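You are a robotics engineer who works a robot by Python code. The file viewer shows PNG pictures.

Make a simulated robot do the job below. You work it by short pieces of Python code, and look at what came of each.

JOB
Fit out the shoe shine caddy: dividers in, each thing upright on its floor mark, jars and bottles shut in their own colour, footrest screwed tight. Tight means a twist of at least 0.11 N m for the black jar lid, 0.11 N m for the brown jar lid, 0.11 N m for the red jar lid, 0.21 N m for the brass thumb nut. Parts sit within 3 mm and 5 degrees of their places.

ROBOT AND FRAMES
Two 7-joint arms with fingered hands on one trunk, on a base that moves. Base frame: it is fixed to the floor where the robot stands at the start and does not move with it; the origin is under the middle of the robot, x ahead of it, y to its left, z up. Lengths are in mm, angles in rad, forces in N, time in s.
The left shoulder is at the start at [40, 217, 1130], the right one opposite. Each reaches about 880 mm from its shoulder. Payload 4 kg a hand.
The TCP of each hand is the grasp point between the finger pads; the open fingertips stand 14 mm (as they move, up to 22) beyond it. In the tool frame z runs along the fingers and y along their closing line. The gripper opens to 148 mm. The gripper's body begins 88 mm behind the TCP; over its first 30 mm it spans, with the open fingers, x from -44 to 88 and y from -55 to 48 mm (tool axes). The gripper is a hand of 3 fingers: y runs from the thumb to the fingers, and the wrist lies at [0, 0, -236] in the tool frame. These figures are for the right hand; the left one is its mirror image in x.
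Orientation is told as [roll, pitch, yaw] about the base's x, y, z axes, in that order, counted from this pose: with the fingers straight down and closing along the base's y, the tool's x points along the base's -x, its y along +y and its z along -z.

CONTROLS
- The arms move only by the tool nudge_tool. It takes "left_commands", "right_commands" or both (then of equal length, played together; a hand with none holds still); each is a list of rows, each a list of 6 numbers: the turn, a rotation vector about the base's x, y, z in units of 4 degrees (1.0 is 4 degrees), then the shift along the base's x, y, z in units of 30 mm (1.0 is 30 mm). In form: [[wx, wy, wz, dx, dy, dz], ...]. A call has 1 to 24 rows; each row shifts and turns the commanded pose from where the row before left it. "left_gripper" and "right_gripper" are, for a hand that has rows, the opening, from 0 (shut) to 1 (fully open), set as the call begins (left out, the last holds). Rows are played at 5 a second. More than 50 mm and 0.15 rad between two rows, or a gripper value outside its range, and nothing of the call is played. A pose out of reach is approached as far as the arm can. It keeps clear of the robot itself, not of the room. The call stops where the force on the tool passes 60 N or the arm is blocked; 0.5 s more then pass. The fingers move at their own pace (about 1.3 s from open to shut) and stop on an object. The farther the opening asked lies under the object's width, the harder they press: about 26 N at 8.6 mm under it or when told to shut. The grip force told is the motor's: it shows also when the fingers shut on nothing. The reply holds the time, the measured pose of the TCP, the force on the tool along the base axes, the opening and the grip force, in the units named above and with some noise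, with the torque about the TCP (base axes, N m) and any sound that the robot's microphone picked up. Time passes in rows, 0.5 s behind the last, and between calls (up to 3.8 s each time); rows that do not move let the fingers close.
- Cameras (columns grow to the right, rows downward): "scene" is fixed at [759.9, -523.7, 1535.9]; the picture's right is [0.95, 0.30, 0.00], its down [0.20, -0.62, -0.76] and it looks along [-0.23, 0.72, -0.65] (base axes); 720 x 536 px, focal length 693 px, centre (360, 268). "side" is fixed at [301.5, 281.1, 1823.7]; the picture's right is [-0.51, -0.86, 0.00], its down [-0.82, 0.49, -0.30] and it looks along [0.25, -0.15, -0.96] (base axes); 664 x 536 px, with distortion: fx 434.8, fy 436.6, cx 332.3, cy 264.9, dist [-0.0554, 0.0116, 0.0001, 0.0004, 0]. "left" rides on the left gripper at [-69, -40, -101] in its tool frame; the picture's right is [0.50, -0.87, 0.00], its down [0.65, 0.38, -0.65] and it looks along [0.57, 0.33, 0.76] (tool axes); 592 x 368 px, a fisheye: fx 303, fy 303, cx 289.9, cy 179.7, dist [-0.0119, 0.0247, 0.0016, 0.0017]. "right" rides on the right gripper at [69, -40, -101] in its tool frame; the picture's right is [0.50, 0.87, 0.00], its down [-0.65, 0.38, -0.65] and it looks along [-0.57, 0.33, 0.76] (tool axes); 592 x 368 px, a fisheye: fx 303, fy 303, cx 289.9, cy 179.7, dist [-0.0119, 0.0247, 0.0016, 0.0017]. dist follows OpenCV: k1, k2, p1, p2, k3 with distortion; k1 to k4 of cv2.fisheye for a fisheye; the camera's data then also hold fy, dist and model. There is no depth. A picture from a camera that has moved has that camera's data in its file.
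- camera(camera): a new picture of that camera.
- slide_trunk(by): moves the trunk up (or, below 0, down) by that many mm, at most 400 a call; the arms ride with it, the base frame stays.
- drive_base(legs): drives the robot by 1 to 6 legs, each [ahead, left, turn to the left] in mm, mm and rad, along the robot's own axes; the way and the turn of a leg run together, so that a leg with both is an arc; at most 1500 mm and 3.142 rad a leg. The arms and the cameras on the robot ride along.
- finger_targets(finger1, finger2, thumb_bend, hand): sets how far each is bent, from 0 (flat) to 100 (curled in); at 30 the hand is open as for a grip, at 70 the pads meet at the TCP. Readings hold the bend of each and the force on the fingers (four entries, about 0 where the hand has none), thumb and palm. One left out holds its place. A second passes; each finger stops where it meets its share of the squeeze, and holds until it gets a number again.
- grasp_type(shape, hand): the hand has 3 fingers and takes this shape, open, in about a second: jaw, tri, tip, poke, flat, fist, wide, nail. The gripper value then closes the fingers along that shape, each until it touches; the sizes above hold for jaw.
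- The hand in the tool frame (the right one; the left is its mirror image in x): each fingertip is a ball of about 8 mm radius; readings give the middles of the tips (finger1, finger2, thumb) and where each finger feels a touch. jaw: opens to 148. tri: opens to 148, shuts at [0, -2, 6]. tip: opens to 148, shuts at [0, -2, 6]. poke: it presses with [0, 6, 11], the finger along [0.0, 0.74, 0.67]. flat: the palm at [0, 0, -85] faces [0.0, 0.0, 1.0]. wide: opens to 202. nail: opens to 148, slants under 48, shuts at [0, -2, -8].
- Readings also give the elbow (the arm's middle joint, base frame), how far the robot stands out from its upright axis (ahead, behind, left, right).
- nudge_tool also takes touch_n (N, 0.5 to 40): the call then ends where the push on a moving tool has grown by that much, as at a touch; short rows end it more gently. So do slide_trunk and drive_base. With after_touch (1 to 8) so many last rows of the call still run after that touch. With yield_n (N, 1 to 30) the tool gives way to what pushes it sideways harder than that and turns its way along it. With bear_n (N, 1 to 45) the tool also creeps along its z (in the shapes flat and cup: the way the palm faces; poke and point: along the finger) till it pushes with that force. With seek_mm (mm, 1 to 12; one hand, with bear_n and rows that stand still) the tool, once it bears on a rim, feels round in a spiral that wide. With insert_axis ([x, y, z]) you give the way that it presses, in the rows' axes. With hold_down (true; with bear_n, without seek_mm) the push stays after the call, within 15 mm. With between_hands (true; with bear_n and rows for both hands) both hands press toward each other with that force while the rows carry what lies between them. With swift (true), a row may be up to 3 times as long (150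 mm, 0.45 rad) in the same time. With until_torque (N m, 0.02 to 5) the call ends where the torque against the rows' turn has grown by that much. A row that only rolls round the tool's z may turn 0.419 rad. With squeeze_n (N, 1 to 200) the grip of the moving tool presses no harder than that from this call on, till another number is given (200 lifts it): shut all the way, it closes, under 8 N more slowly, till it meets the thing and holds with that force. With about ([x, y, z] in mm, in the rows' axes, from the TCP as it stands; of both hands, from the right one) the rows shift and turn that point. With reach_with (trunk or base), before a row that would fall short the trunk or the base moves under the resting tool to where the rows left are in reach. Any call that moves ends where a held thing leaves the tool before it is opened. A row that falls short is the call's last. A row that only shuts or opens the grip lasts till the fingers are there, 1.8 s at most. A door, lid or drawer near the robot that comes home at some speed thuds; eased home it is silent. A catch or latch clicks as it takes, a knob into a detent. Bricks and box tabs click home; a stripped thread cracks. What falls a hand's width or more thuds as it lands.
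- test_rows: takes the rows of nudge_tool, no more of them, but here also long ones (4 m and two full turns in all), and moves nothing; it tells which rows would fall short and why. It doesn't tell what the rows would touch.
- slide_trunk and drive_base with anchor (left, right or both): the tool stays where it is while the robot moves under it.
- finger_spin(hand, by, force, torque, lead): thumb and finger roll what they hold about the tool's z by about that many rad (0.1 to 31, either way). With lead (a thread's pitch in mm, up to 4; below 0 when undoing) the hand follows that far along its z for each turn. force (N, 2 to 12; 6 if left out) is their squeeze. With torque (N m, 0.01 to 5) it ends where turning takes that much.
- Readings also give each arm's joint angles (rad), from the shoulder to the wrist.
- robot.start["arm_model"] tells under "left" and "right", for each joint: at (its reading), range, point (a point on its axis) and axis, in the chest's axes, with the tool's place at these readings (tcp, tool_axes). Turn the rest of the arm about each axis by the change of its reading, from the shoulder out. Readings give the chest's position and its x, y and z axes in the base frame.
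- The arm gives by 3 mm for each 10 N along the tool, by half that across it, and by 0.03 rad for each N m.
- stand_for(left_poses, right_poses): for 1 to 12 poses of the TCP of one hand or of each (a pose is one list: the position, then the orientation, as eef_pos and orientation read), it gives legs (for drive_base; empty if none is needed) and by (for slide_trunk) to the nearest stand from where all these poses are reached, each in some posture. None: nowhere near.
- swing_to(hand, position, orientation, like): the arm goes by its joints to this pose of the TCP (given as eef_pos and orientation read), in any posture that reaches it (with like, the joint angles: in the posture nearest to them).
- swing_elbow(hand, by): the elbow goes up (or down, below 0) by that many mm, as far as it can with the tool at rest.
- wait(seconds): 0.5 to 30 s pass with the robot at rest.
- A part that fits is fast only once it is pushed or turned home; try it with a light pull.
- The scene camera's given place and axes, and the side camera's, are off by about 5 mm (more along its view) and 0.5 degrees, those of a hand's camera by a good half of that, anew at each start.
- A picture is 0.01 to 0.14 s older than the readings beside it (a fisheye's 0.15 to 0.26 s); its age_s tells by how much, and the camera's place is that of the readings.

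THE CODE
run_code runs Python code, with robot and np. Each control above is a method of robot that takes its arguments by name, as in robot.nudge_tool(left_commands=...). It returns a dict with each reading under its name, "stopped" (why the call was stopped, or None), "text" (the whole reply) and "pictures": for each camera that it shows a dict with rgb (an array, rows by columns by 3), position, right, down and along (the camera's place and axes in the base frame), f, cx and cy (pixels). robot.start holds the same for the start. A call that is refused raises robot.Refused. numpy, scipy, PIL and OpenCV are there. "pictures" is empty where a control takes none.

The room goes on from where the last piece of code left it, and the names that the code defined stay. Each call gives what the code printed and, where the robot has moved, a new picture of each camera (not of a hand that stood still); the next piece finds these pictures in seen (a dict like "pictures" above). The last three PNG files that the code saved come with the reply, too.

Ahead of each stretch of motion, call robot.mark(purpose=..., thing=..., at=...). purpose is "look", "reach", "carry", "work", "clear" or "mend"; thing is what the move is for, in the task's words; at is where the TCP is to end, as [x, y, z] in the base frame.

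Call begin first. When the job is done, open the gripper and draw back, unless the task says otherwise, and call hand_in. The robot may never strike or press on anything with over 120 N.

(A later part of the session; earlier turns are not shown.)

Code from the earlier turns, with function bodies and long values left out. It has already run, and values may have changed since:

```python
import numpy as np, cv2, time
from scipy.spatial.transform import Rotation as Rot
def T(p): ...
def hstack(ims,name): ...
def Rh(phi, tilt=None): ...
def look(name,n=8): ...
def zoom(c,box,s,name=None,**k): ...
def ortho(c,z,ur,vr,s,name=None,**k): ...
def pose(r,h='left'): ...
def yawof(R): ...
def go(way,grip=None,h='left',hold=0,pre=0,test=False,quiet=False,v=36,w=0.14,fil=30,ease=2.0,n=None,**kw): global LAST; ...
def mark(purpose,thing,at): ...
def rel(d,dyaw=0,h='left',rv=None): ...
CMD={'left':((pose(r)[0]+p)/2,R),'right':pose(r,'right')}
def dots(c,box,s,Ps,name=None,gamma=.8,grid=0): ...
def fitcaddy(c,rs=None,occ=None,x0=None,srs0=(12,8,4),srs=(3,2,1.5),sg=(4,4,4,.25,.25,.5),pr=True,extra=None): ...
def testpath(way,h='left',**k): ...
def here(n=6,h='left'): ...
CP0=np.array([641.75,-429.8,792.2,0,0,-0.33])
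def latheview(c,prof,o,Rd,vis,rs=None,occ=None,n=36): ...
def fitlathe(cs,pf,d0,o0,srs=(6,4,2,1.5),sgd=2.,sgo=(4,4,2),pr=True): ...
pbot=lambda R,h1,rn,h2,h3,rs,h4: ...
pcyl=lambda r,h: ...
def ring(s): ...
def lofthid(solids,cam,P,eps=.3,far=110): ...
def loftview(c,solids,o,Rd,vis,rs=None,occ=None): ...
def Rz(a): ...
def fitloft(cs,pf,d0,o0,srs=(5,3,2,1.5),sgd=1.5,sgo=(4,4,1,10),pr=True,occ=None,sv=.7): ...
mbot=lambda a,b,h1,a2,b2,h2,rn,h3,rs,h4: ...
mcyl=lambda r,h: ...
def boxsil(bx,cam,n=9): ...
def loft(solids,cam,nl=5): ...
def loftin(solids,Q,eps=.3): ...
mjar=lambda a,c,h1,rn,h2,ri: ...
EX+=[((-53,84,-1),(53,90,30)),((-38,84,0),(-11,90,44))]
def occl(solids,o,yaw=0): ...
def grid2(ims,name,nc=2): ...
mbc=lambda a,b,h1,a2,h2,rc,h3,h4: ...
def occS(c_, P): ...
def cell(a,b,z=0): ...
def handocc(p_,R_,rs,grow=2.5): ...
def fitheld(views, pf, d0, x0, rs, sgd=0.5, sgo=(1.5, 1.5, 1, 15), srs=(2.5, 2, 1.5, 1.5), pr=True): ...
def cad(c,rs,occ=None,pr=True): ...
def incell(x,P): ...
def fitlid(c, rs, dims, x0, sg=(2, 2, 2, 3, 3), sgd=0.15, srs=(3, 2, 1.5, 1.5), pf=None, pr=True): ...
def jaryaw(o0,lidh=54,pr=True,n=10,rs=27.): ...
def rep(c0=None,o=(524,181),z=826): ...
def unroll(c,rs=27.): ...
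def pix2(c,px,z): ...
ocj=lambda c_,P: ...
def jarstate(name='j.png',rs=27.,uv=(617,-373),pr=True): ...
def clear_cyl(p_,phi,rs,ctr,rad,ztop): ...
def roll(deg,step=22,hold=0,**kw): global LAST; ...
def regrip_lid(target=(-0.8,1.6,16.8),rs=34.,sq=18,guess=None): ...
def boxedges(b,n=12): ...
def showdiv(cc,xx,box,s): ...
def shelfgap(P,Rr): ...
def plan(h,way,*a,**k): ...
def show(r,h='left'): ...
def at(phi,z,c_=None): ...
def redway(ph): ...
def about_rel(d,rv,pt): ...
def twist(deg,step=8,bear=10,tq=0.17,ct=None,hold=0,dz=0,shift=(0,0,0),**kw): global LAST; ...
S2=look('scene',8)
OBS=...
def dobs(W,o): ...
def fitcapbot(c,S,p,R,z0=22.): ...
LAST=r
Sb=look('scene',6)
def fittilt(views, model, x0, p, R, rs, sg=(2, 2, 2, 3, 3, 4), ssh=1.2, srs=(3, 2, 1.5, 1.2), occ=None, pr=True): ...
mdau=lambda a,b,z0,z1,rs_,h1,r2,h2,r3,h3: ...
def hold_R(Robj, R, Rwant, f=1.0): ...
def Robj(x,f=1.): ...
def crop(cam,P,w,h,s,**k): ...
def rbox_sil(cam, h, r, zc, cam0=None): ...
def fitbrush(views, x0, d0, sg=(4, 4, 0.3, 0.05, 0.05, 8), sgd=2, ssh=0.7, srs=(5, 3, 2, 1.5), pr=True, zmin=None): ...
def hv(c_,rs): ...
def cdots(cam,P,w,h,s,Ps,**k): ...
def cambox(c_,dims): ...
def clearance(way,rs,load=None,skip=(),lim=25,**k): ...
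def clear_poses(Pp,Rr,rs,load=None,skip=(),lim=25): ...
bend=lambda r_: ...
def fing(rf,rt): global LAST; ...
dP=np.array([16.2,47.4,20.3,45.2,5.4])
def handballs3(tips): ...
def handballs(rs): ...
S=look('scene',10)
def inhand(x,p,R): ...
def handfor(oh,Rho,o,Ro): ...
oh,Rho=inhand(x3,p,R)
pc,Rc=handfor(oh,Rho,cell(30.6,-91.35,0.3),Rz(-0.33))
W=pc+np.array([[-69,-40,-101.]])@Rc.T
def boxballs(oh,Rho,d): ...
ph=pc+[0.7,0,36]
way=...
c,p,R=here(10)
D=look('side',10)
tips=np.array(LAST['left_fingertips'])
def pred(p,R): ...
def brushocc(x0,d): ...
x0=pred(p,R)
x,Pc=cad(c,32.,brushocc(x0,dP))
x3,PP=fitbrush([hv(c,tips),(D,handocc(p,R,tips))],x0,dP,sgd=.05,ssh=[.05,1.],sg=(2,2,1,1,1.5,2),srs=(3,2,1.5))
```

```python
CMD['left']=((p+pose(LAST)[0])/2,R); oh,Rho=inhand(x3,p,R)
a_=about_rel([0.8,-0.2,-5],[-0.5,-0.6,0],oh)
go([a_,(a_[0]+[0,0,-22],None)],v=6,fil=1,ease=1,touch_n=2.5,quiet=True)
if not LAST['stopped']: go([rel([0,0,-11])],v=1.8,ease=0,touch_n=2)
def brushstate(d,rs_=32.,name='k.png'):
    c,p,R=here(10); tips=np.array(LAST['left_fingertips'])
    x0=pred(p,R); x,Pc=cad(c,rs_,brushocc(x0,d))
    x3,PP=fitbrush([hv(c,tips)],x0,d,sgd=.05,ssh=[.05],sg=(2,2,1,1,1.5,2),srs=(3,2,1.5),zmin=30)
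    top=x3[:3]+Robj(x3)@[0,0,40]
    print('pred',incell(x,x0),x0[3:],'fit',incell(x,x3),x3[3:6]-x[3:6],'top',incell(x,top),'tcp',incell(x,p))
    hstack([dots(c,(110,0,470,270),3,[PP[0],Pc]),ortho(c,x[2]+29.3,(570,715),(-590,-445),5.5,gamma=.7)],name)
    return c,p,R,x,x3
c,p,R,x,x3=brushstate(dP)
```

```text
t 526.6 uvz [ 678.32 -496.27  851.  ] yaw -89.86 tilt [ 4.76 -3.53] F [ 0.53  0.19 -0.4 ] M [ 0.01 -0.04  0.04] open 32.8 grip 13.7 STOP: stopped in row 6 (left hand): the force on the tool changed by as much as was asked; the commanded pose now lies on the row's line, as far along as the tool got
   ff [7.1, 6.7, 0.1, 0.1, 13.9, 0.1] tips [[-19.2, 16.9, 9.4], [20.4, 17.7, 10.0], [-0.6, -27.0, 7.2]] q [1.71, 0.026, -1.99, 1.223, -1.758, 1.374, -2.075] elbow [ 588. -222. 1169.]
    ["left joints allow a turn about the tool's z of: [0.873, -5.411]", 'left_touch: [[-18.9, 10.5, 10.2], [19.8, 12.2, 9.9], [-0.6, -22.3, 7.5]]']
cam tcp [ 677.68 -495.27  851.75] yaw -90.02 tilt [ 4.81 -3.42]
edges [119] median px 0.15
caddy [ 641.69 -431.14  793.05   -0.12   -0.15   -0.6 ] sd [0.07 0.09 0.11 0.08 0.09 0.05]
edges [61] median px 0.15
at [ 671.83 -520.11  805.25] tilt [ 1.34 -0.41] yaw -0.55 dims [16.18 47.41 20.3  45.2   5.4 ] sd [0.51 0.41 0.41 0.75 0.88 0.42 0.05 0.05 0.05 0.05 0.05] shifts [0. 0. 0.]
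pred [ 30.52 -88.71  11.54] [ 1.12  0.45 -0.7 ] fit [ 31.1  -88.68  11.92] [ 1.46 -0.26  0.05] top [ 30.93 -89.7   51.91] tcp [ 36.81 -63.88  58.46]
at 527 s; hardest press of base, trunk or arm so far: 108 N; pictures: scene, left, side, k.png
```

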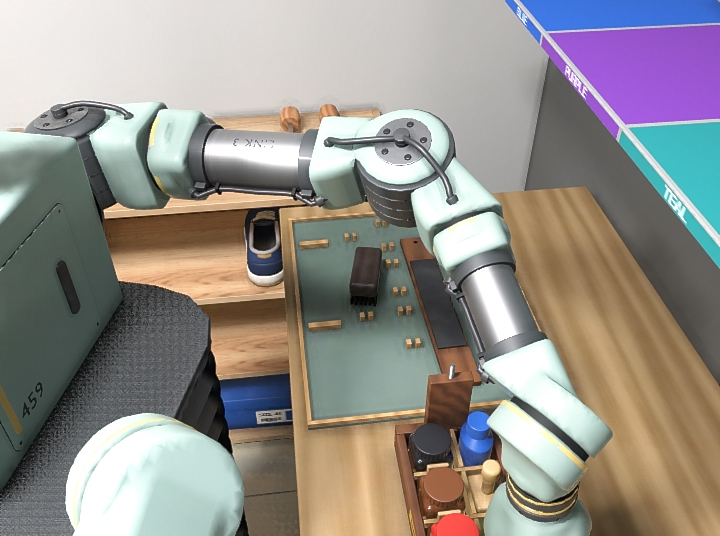

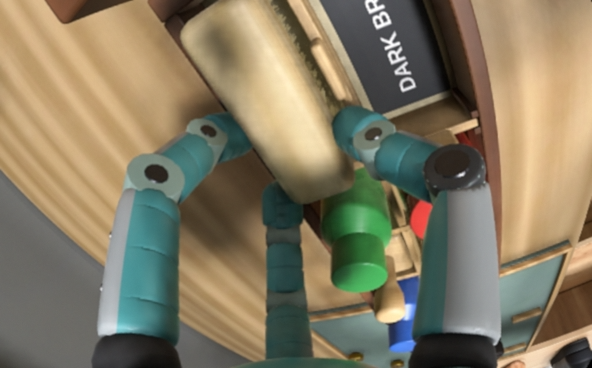

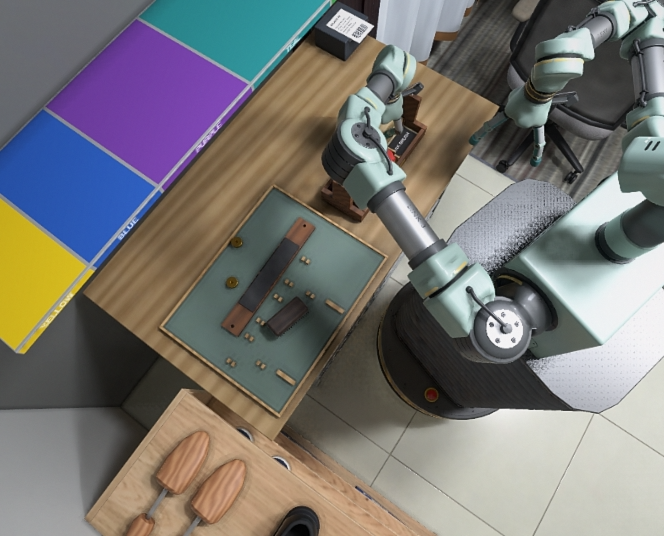

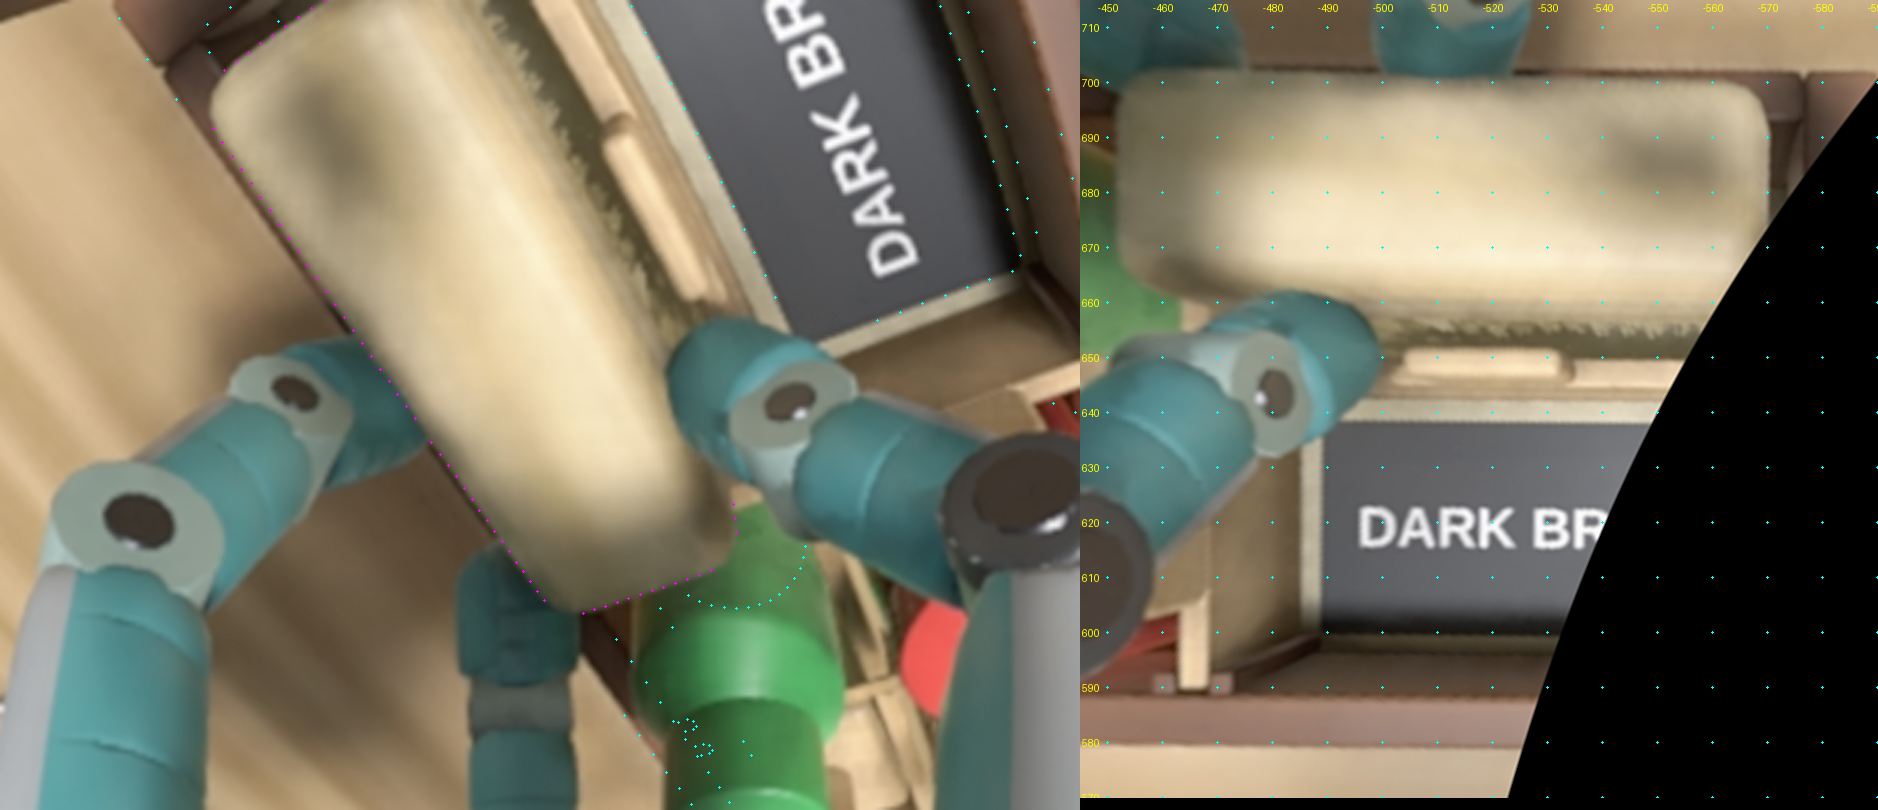

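```python
CMD['left']=((p+pose(LAST)[0])/2,R)
a_=about_rel([0,-1.5,-2],[-0.5,0,0],oh)
go([a_,(a_[0]+[0,0,-11.5],None)],v=1.8,fil=0,ease=0,touch_n=2.2)
c,p,R,x,x3=brushstate(dP)
```

```text
t 527.7 uvz [ 678.29 -496.81  850.6 ] yaw -89.86 tilt [ 4.76 -3.53] F [-0.76 -0.2   0.8 ] M [0.01 0.03 0.02] open 32.8 grip 13.8 STOP: stopped in row 3 (left hand): the force on the tool changed by as much as was asked; the commanded pose now lies on the row's line, as far along as the tool got
   ff [7.1, 6.8, 0.0, 0.1, 13.9, 0.1] tips [[-19.2, 16.9, 9.4], [20.4, 17.7, 10.0], [-0.6, -27.0, 7.2]] q [1.709, 0.024, -1.99, 1.22, -1.758, 1.374, -2.075] elbow [ 588. -222. 1169.]
    ["left joints allow a turn about the tool's z of: [0.873, -5.411]", 'left_touch: [[-18.9, 11.0, 9.8], [20.8, 12.5, 10.1], [-0.2, -22.1, 7.2]]']
cam tcp [ 678.07 -495.08  850.47] yaw -89.88 tilt [ 4.83 -3.48]
edges [109] median px 0.21
caddy [ 641.83 -430.06  791.82   -0.36   -0.2    -0.42] sd [0.08 0.11 0.11 0.08 0.1  0.06]
edges [61] median px 0.14
at [ 672.54 -519.75  804.12] tilt [ 1.41 -0.88] yaw -0.52 dims [16.17 47.41 20.3  45.2   5.4 ] sd [0.5  0.42 0.41 0.75 0.89 0.41 0.05 0.05 0.05 0.05 0.05] shifts [0. 0. 0.]
pred [ 30.57 -89.82  11.14] [ 1.04  0.45 -0.56] fit [ 31.4  -89.54  11.64] [ 1.77 -0.69 -0.1 ] top [ 30.93 -90.78  51.62] tcp [ 36.91 -65.12  58.13]
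at 528 s; hardest press of base, trunk or arm so far: 108 N; pictures: scene, side, k.png
```

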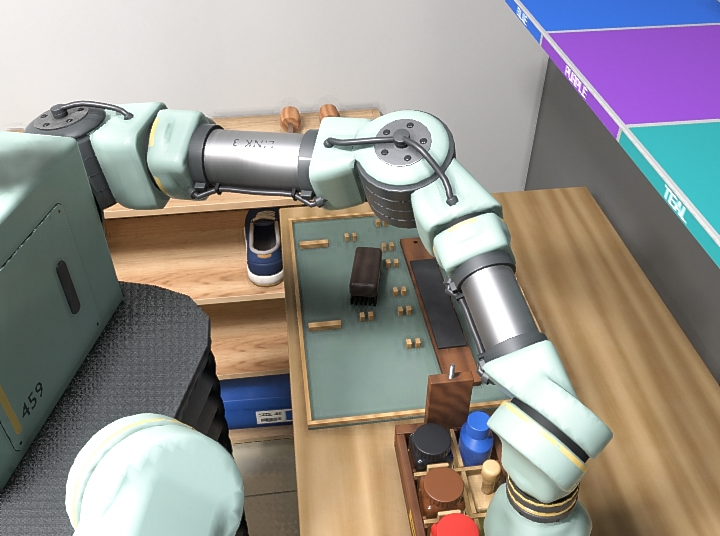

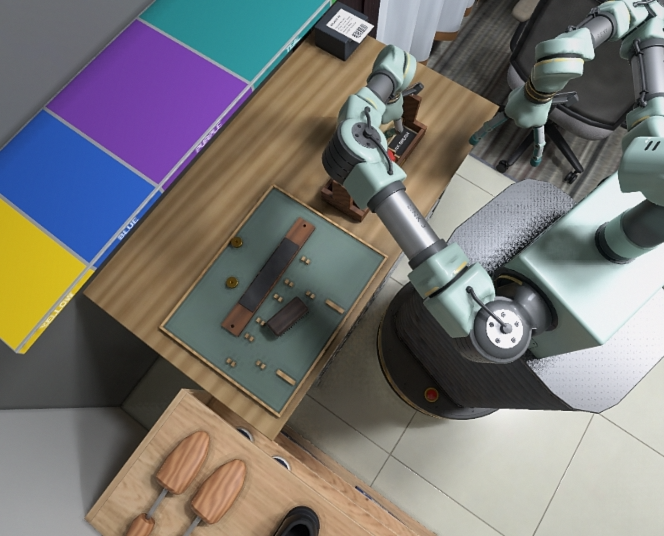

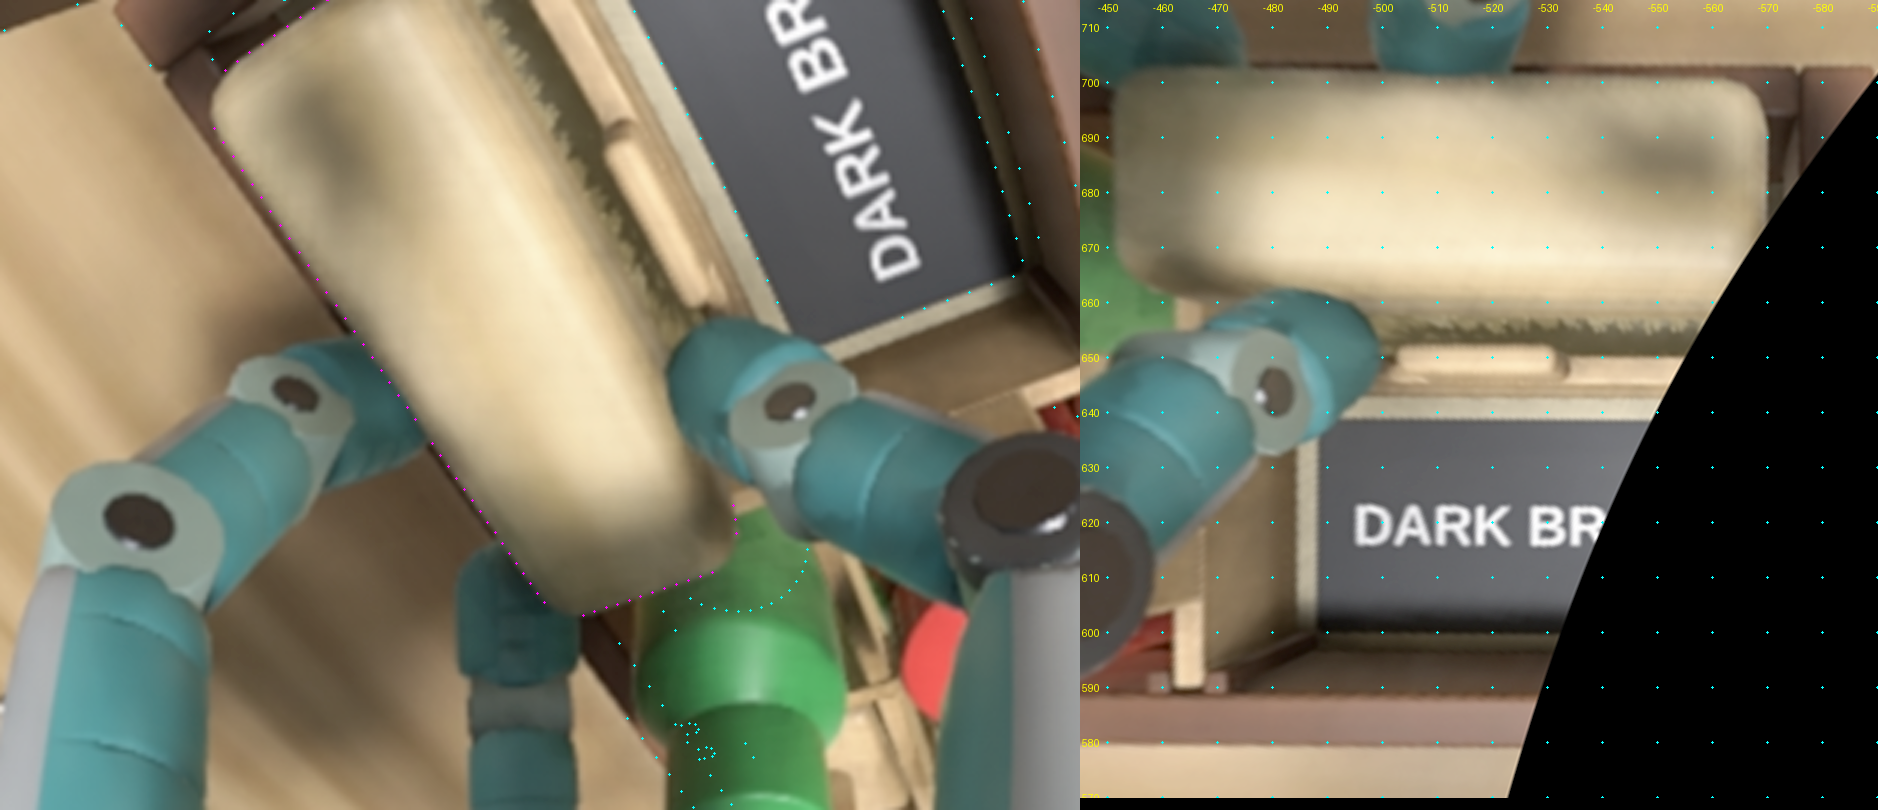

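```python
mark('mend','pale brush',p)
go([rel([0,0,-1.5])],n=1,hold=3,quiet=True)
rs_=[LAST]+[robot.wait(seconds=0.5) for i in range(2)]; LAST=rs_[-1]
F=np.mean([T(r['left_mean force']) for r in rs_],0); M=np.mean([T(r['left_wrist_torque']) for r in rs_],0); print(F,M,[T(r['left_wrist_torque']) for r in rs_])
print('lever (u,v) ~',-M[1]*1000/(F[2]+.4),M[0]*1000/(F[2]+.4)); show(LAST)
D=look('side',10); c,p,R=here(4)
P,o=cambox(c,((-8,8),(-8,8),(-25,-2))); print(incell(CP0,o[0]))
hstack([cdots(D,[645,-560,935],32,32,14,[P,np.array([[640,-582,935.],[640,-582,911]])],gamma=.6)],'j.png')
```

```text
[ 0.01 -0.08  1.73] [ 0.08 -0.02 -0.01] [array([ 0.07, -0.03, -0.03]), array([ 0.09,  0.  , -0.01]), array([ 0.08, -0.02,  0.  ])]
lever (u,v) ~ 8.79514004168266 37.40513824072586
t 529.6 uvz [ 677.22 -496.97  851.  ] yaw -89.97 tilt [ 4.64 -3.71] F [ 0.19 -0.31  1.7 ] M [ 0.08 -0.02  0.  ] open 32.8 grip 14.1 STOP: None
   ff [7.0, 7.1, 0.0, 0.0, 14.0, 0.0] tips [[-19.2, 16.9, 9.4], [20.4, 17.7, 10.0], [-0.6, -27.0, 7.2]] q [1.705, 0.026, -1.988, 1.222, -1.759, 1.368, -2.073] elbow [ 582. -218. 1170.]
    ['left_touch: [[-19.4, 10.1, 10.1], [20.1, 12.1, 9.5], [0.8, -20.9, 6.9]]']
cam tcp [ 677.9  -496.02  850.24] yaw -89.99 tilt [ 4.65 -3.83]
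[ -10.6  -130.6   156.39]
at 530 s; hardest press of base, trunk or arm so far: 108 N; pictures: scene, side, j.png
```

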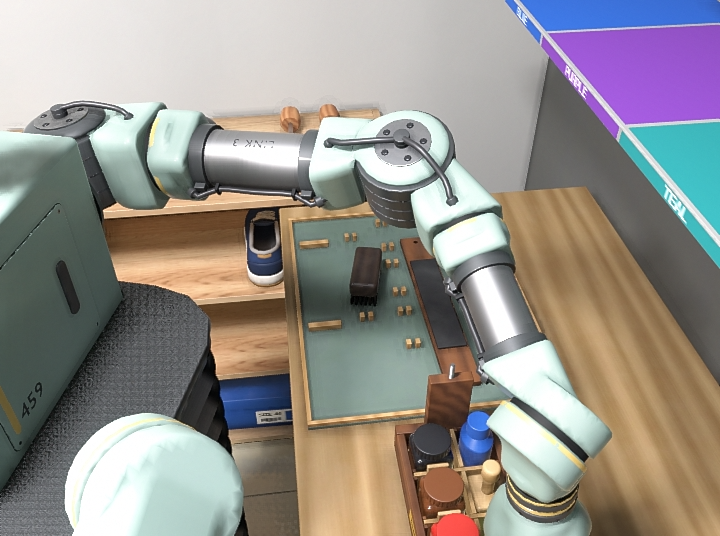

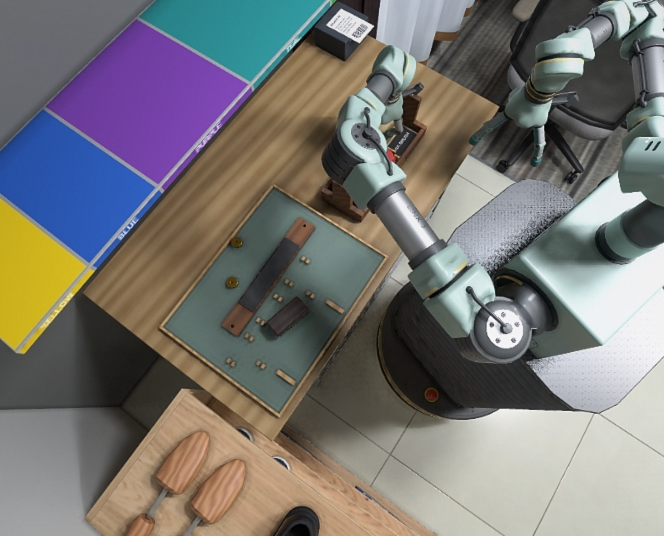

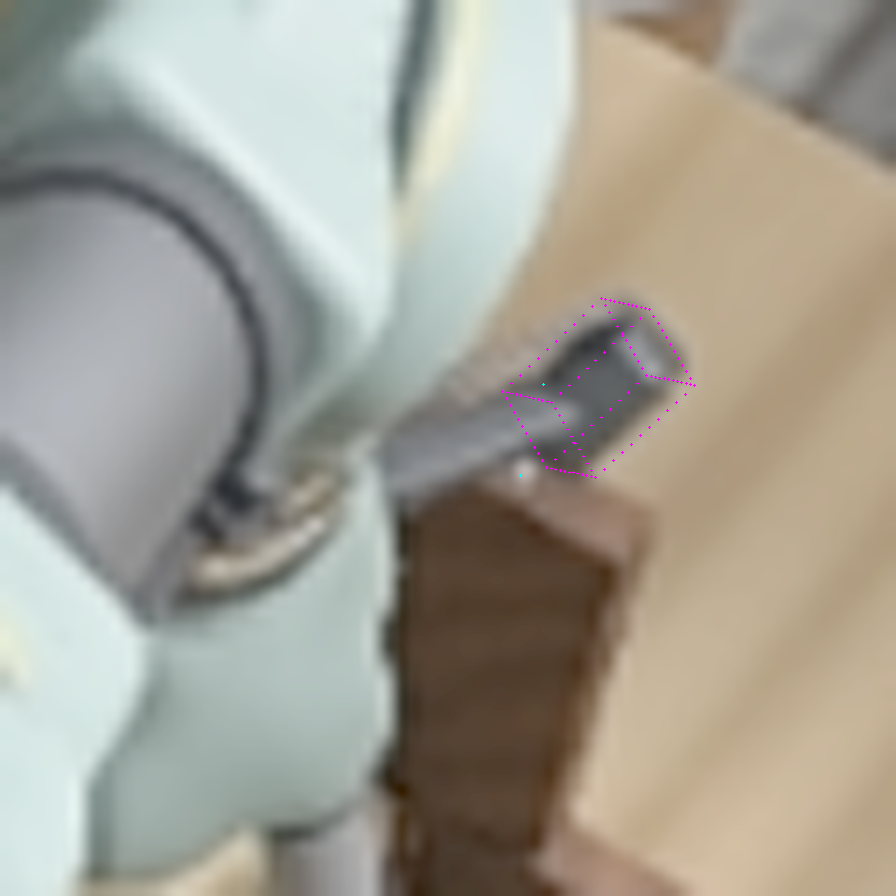

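```python
CMD['left']=((p+pose(LAST)[0])/2,CMD['left'][1])
go([rel([0,0,1.5]),rel([-1.6,-1.6,1.0]),rel([-1.6,-1.6,-11.5])],v=1.8,fil=0,ease=0,touch_n=2.2)
c,p,R,x,x3=brushstate(dP)
```

```text
t 531.8 uvz [ 675.54 -499.39  844.  ] yaw -89.92 tilt [ 4.58 -3.76] F [ 0.34 -0.93 -1.2 ] M [ 0.03 -0.   -0.03] open 32.9 grip 11.2 STOP: stopped in row 9 (left hand): the force on the tool changed by as much as was asked; the commanded pose now lies on the row's line, as far along as the tool got
   ff [6.4, 4.4, 0.0, 0.1, 10.9, 0.0] tips [[-18.6, 15.3, 10.5], [20.1, 16.0, 10.2], [-0.5, -29.3, 7.3]] q [1.696, 0.023, -1.99, 1.22, -1.763, 1.36, -2.065] elbow [ 587. -219. 1166.]
    ["left joints allow a turn about the tool's z of: [0.873, -5.411]", 'left_touch: [[-18.8, 8.9, 10.5], [20.4, 9.9, 10.2], [0.3, -23.9, 7.5]]']
cam tcp [ 677.54 -499.34  843.85] yaw -89.86 tilt [ 4.68 -3.83]
edges [108] median px 0.14
caddy [ 643.07 -429.01  792.26   -0.11   -0.     -0.45] sd [0.09 0.2  0.15 0.07 0.09 0.06]
edges [36] median px 0.13
at [ 669.72 -524.41  797.31] tilt [0.8  0.06] yaw 0.46 dims [16.17 47.41 20.3  45.2   5.4 ] sd [0.52 0.43 0.44 0.76 0.91 0.42 0.05 0.05 0.05 0.05 0.05] shifts [-0.  0.  0.]
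pred [ 28.73 -95.36   4.73] [ 0.69  0.6  -0.56] fit [ 27.4  -95.21   4.87] [0.91 0.06 0.91] top [ 27.44 -95.84  44.86] tcp [ 35.02 -70.17  51.46]
at 532 s; hardest press of base, trunk or arm so far: 108 N; pictures: scene, left, side, k.png
```

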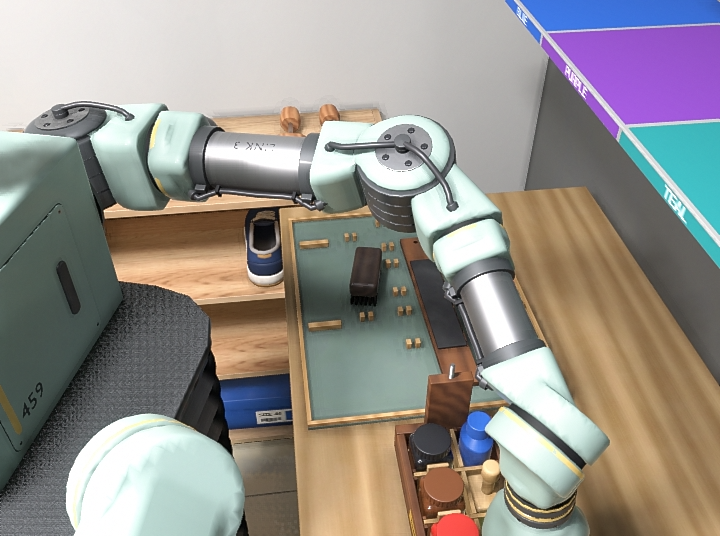

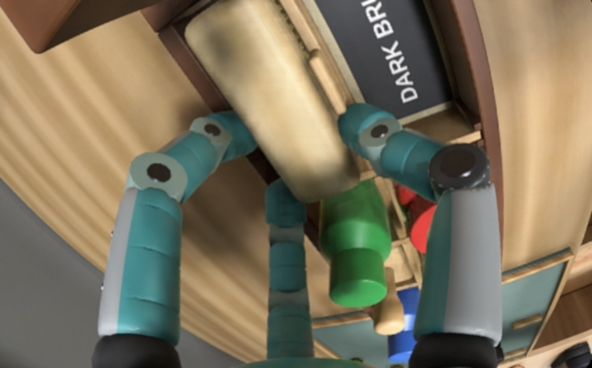

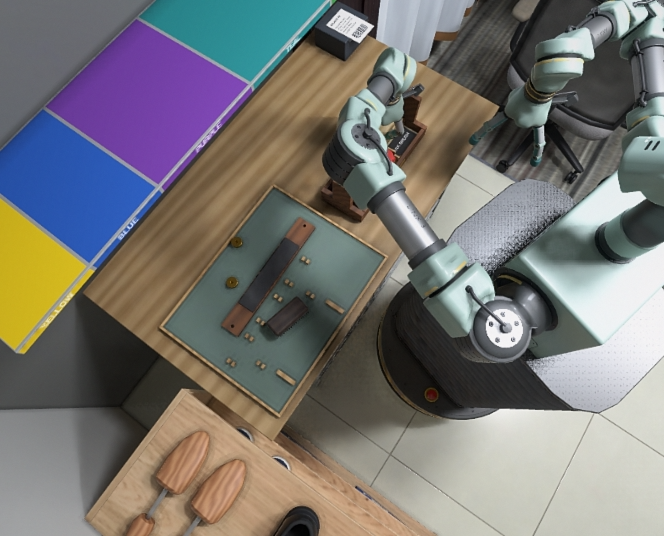

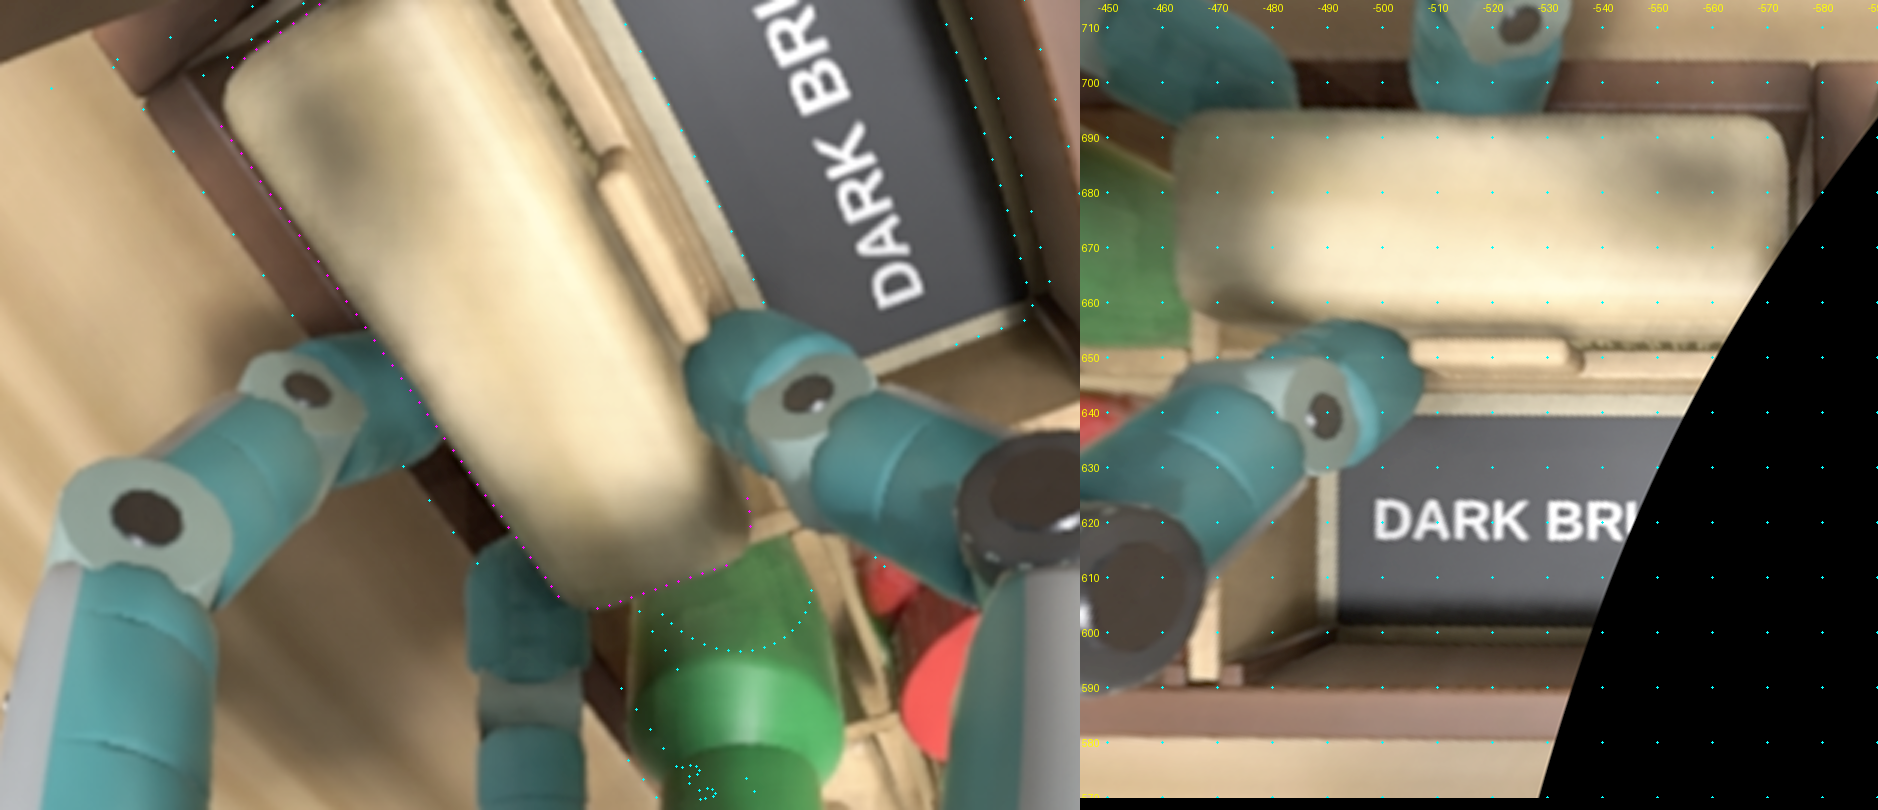

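```python
S=look('scene',10); D=look('side',10)
def shiftimg(A,Bb,box):
    import cv2
    a=cv2.cvtColor(A['rgb'][box[1]:box[3],box[0]:box[2]],cv2.COLOR_RGB2GRAY).astype(np.float32); b=cv2.cvtColor(Bb['rgb'][box[1]:box[3],box[0]:box[2]],cv2.COLOR_RGB2GRAY).astype(np.float32)
    w=np.eye(2,3,dtype=np.float32); cc,w=cv2.findTransformECC(a,b,w,cv2.MOTION_TRANSLATION,(3,100,1e-5),None,1); return w[:,2].round(2),round(cc,3)
print(shiftimg(S2,S,(392,415,425,500)),shiftimg(Sb,S,(392,415,425,530)),shiftimg(Sb,S,(424,366,470,420)))
hstack([zoom(Sb,(380,360,520,536),5,grid=0),zoom(S,(380,360,520,536),5,grid=0)],'j.png')
c,p,R=here(10)
for dv in (0,-3):
    x,Pc=fitcaddy(c,32.,brushocc(x3,dP),x0=np.array(CP0)+[1,dv,0,0,0,0],extra=EX,srs0=None,sg=(2,3,1.5,.2,.2,.3)); print(incell(x,x3),incell(x,p))
dots(c,(110,0,470,270),4,[[],Pc],'k.png')
```

```text
(array([-0.03, -0.12], dtype=float32), 0.995) (array([-0.01, -0.01], dtype=float32), 0.998) (array([-0.03, -0.01], dtype=float32), 0.976)
cam tcp [ 677.54 -499.34  843.85] yaw -89.86 tilt [ 4.68 -3.83]
edges [104] median px 0.13
caddy [ 643.12 -429.12  792.34   -0.08    0.01   -0.48] sd [0.09 0.22 0.15 0.07 0.09 0.06]
[ 27.39 -95.08   4.84] [ 34.99 -70.01  51.42]
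edges [107] median px 0.15
caddy [ 642.87 -432.89  792.19   -0.12   -0.03   -0.35] sd [0.07 0.09 0.1  0.07 0.09 0.05]
[ 27.42 -91.36   4.91] [ 35.1  -66.34  51.5 ]
at 532 s; hardest press of base, trunk or arm so far: 108 N; pictures: j.png, k.png
```

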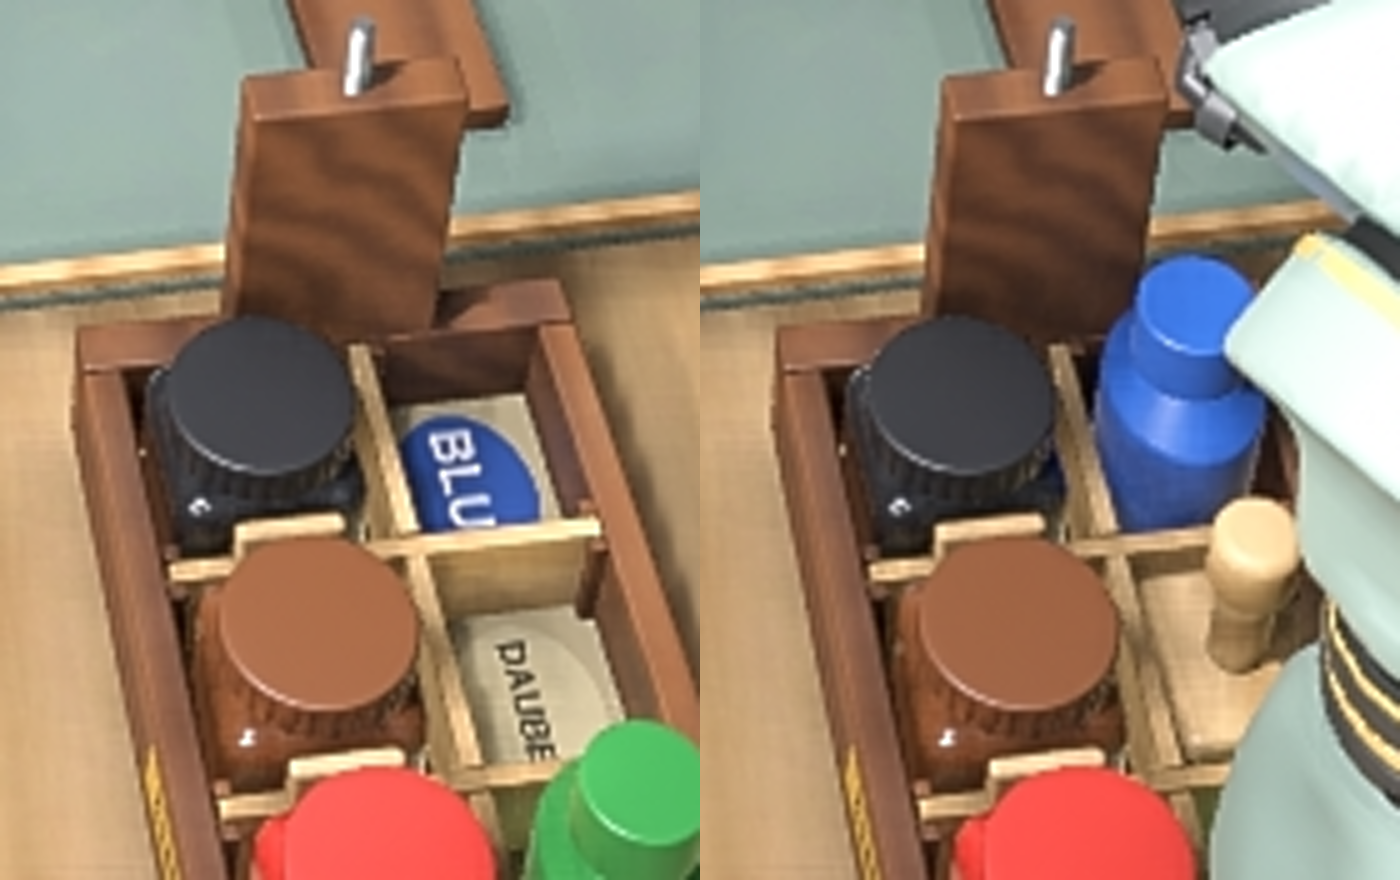

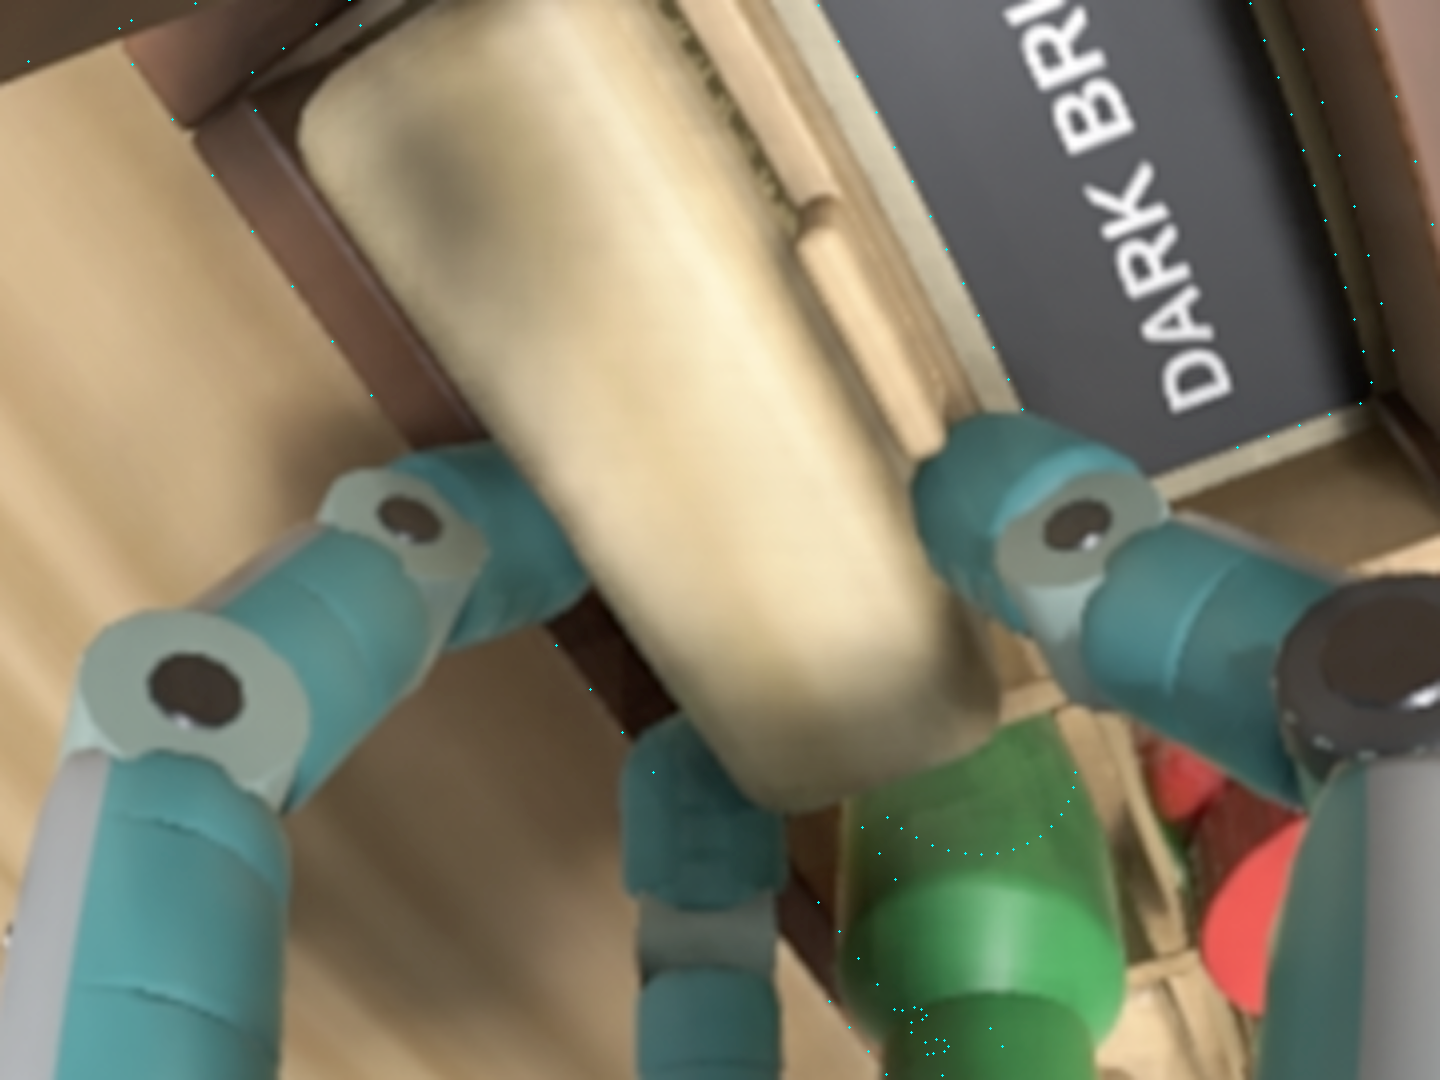

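```python
def cad(c,rs,occ=None,pr=True):
    # tries three starts along the caddy, and keeps the best determined
    best=None
    for dv in (0,-2.5,2.5):
        import io,contextlib
        b_=io.StringIO()
        with contextlib.redirect_stdout(b_): x,Pc=fitcaddy(c,rs,occ,x0=np.array(CP0)+[0,dv,0,0,0,0],extra=EX,srs0=None,sg=(2,2.5,1.5,.2,.2,.3),pr=True)
        t=b_.getvalue(); sd=np.array(t.split('sd')[-1].strip(' []\n').split(),float); sc=sd[0]*sd[1]*sd[5]
        if best is None or sc<best[0]*0.97: best=(sc,x,Pc,t)
    if pr: print(best[3].strip())
    return best[1],best[2]
oh,Rho=inhand(x3,p,R)
CMD['left']=((p+pose(LAST)[0])/2,R)
mark('carry','pale brush',cell(38,-65.5,47))
go([rel([2.7,0.9,0.3]),rel([2.7,0.9,-6])],v=1.5,fil=0,ease=0,touch_n=2.2)
c,p,R,x,x3=brushstate(dP)
```

```text
t 533.3 uvz [ 679.65 -498.87  844.  ] yaw -89.74 tilt [ 4.65 -3.86] F [-1.14 -1.02 -1.2 ] M [0.   0.05 0.07] open 32.8 grip 13.1 STOP: stopped in row 5 (left hand): the force on the tool changed by as much as was asked; the commanded pose now lies on the row's line, as far along as the tool got
   ff [6.9, 5.2, 0.1, 0.0, 13.8, 0.0] tips [[-19.2, 15.6, 10.0], [20.1, 16.0, 10.2], [-0.5, -29.3, 7.3]] q [1.695, 0.023, -1.99, 1.21, -1.759, 1.361, -2.077] elbow [ 587. -219. 1166.]
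    ["left joints allow a turn about the tool's z of: [0.873, -5.411]", 'left_touch: [[-18.8, 9.5, 10.3], [20.6, 9.5, 8.9], [-0.3, -24.3, 8.5]]']
cam tcp [ 678.63 -496.58  844.68] yaw -89.85 tilt [ 4.53 -3.79]
edges [123] median px 0.14
caddy [ 641.45 -429.84  792.76   -0.13   -0.06   -0.38] sd [0.06 0.09 0.11 0.07 0.08 0.04]
edges [61] median px 0.16
at [ 672.2  -521.15  798.24] tilt [ 1.22 -0.81] yaw 0.16 dims [16.17 47.41 20.3  45.2   5.4 ] sd [0.51 0.41 0.41 0.75 0.87 0.4  0.05 0.05 0.05 0.05 0.05] shifts [0. 0. 0.]
pred [ 29.86 -91.59   5.15] [0.84 0.21 0.47] fit [ 31.35 -91.12   5.25] [ 1.35 -0.76  0.54] top [ 30.83 -92.06  45.23] tcp [ 37.67 -66.6   51.73]
at 533 s; hardest press of base, trunk or arm so far: 108 N; pictures: scene, side, k.png
```

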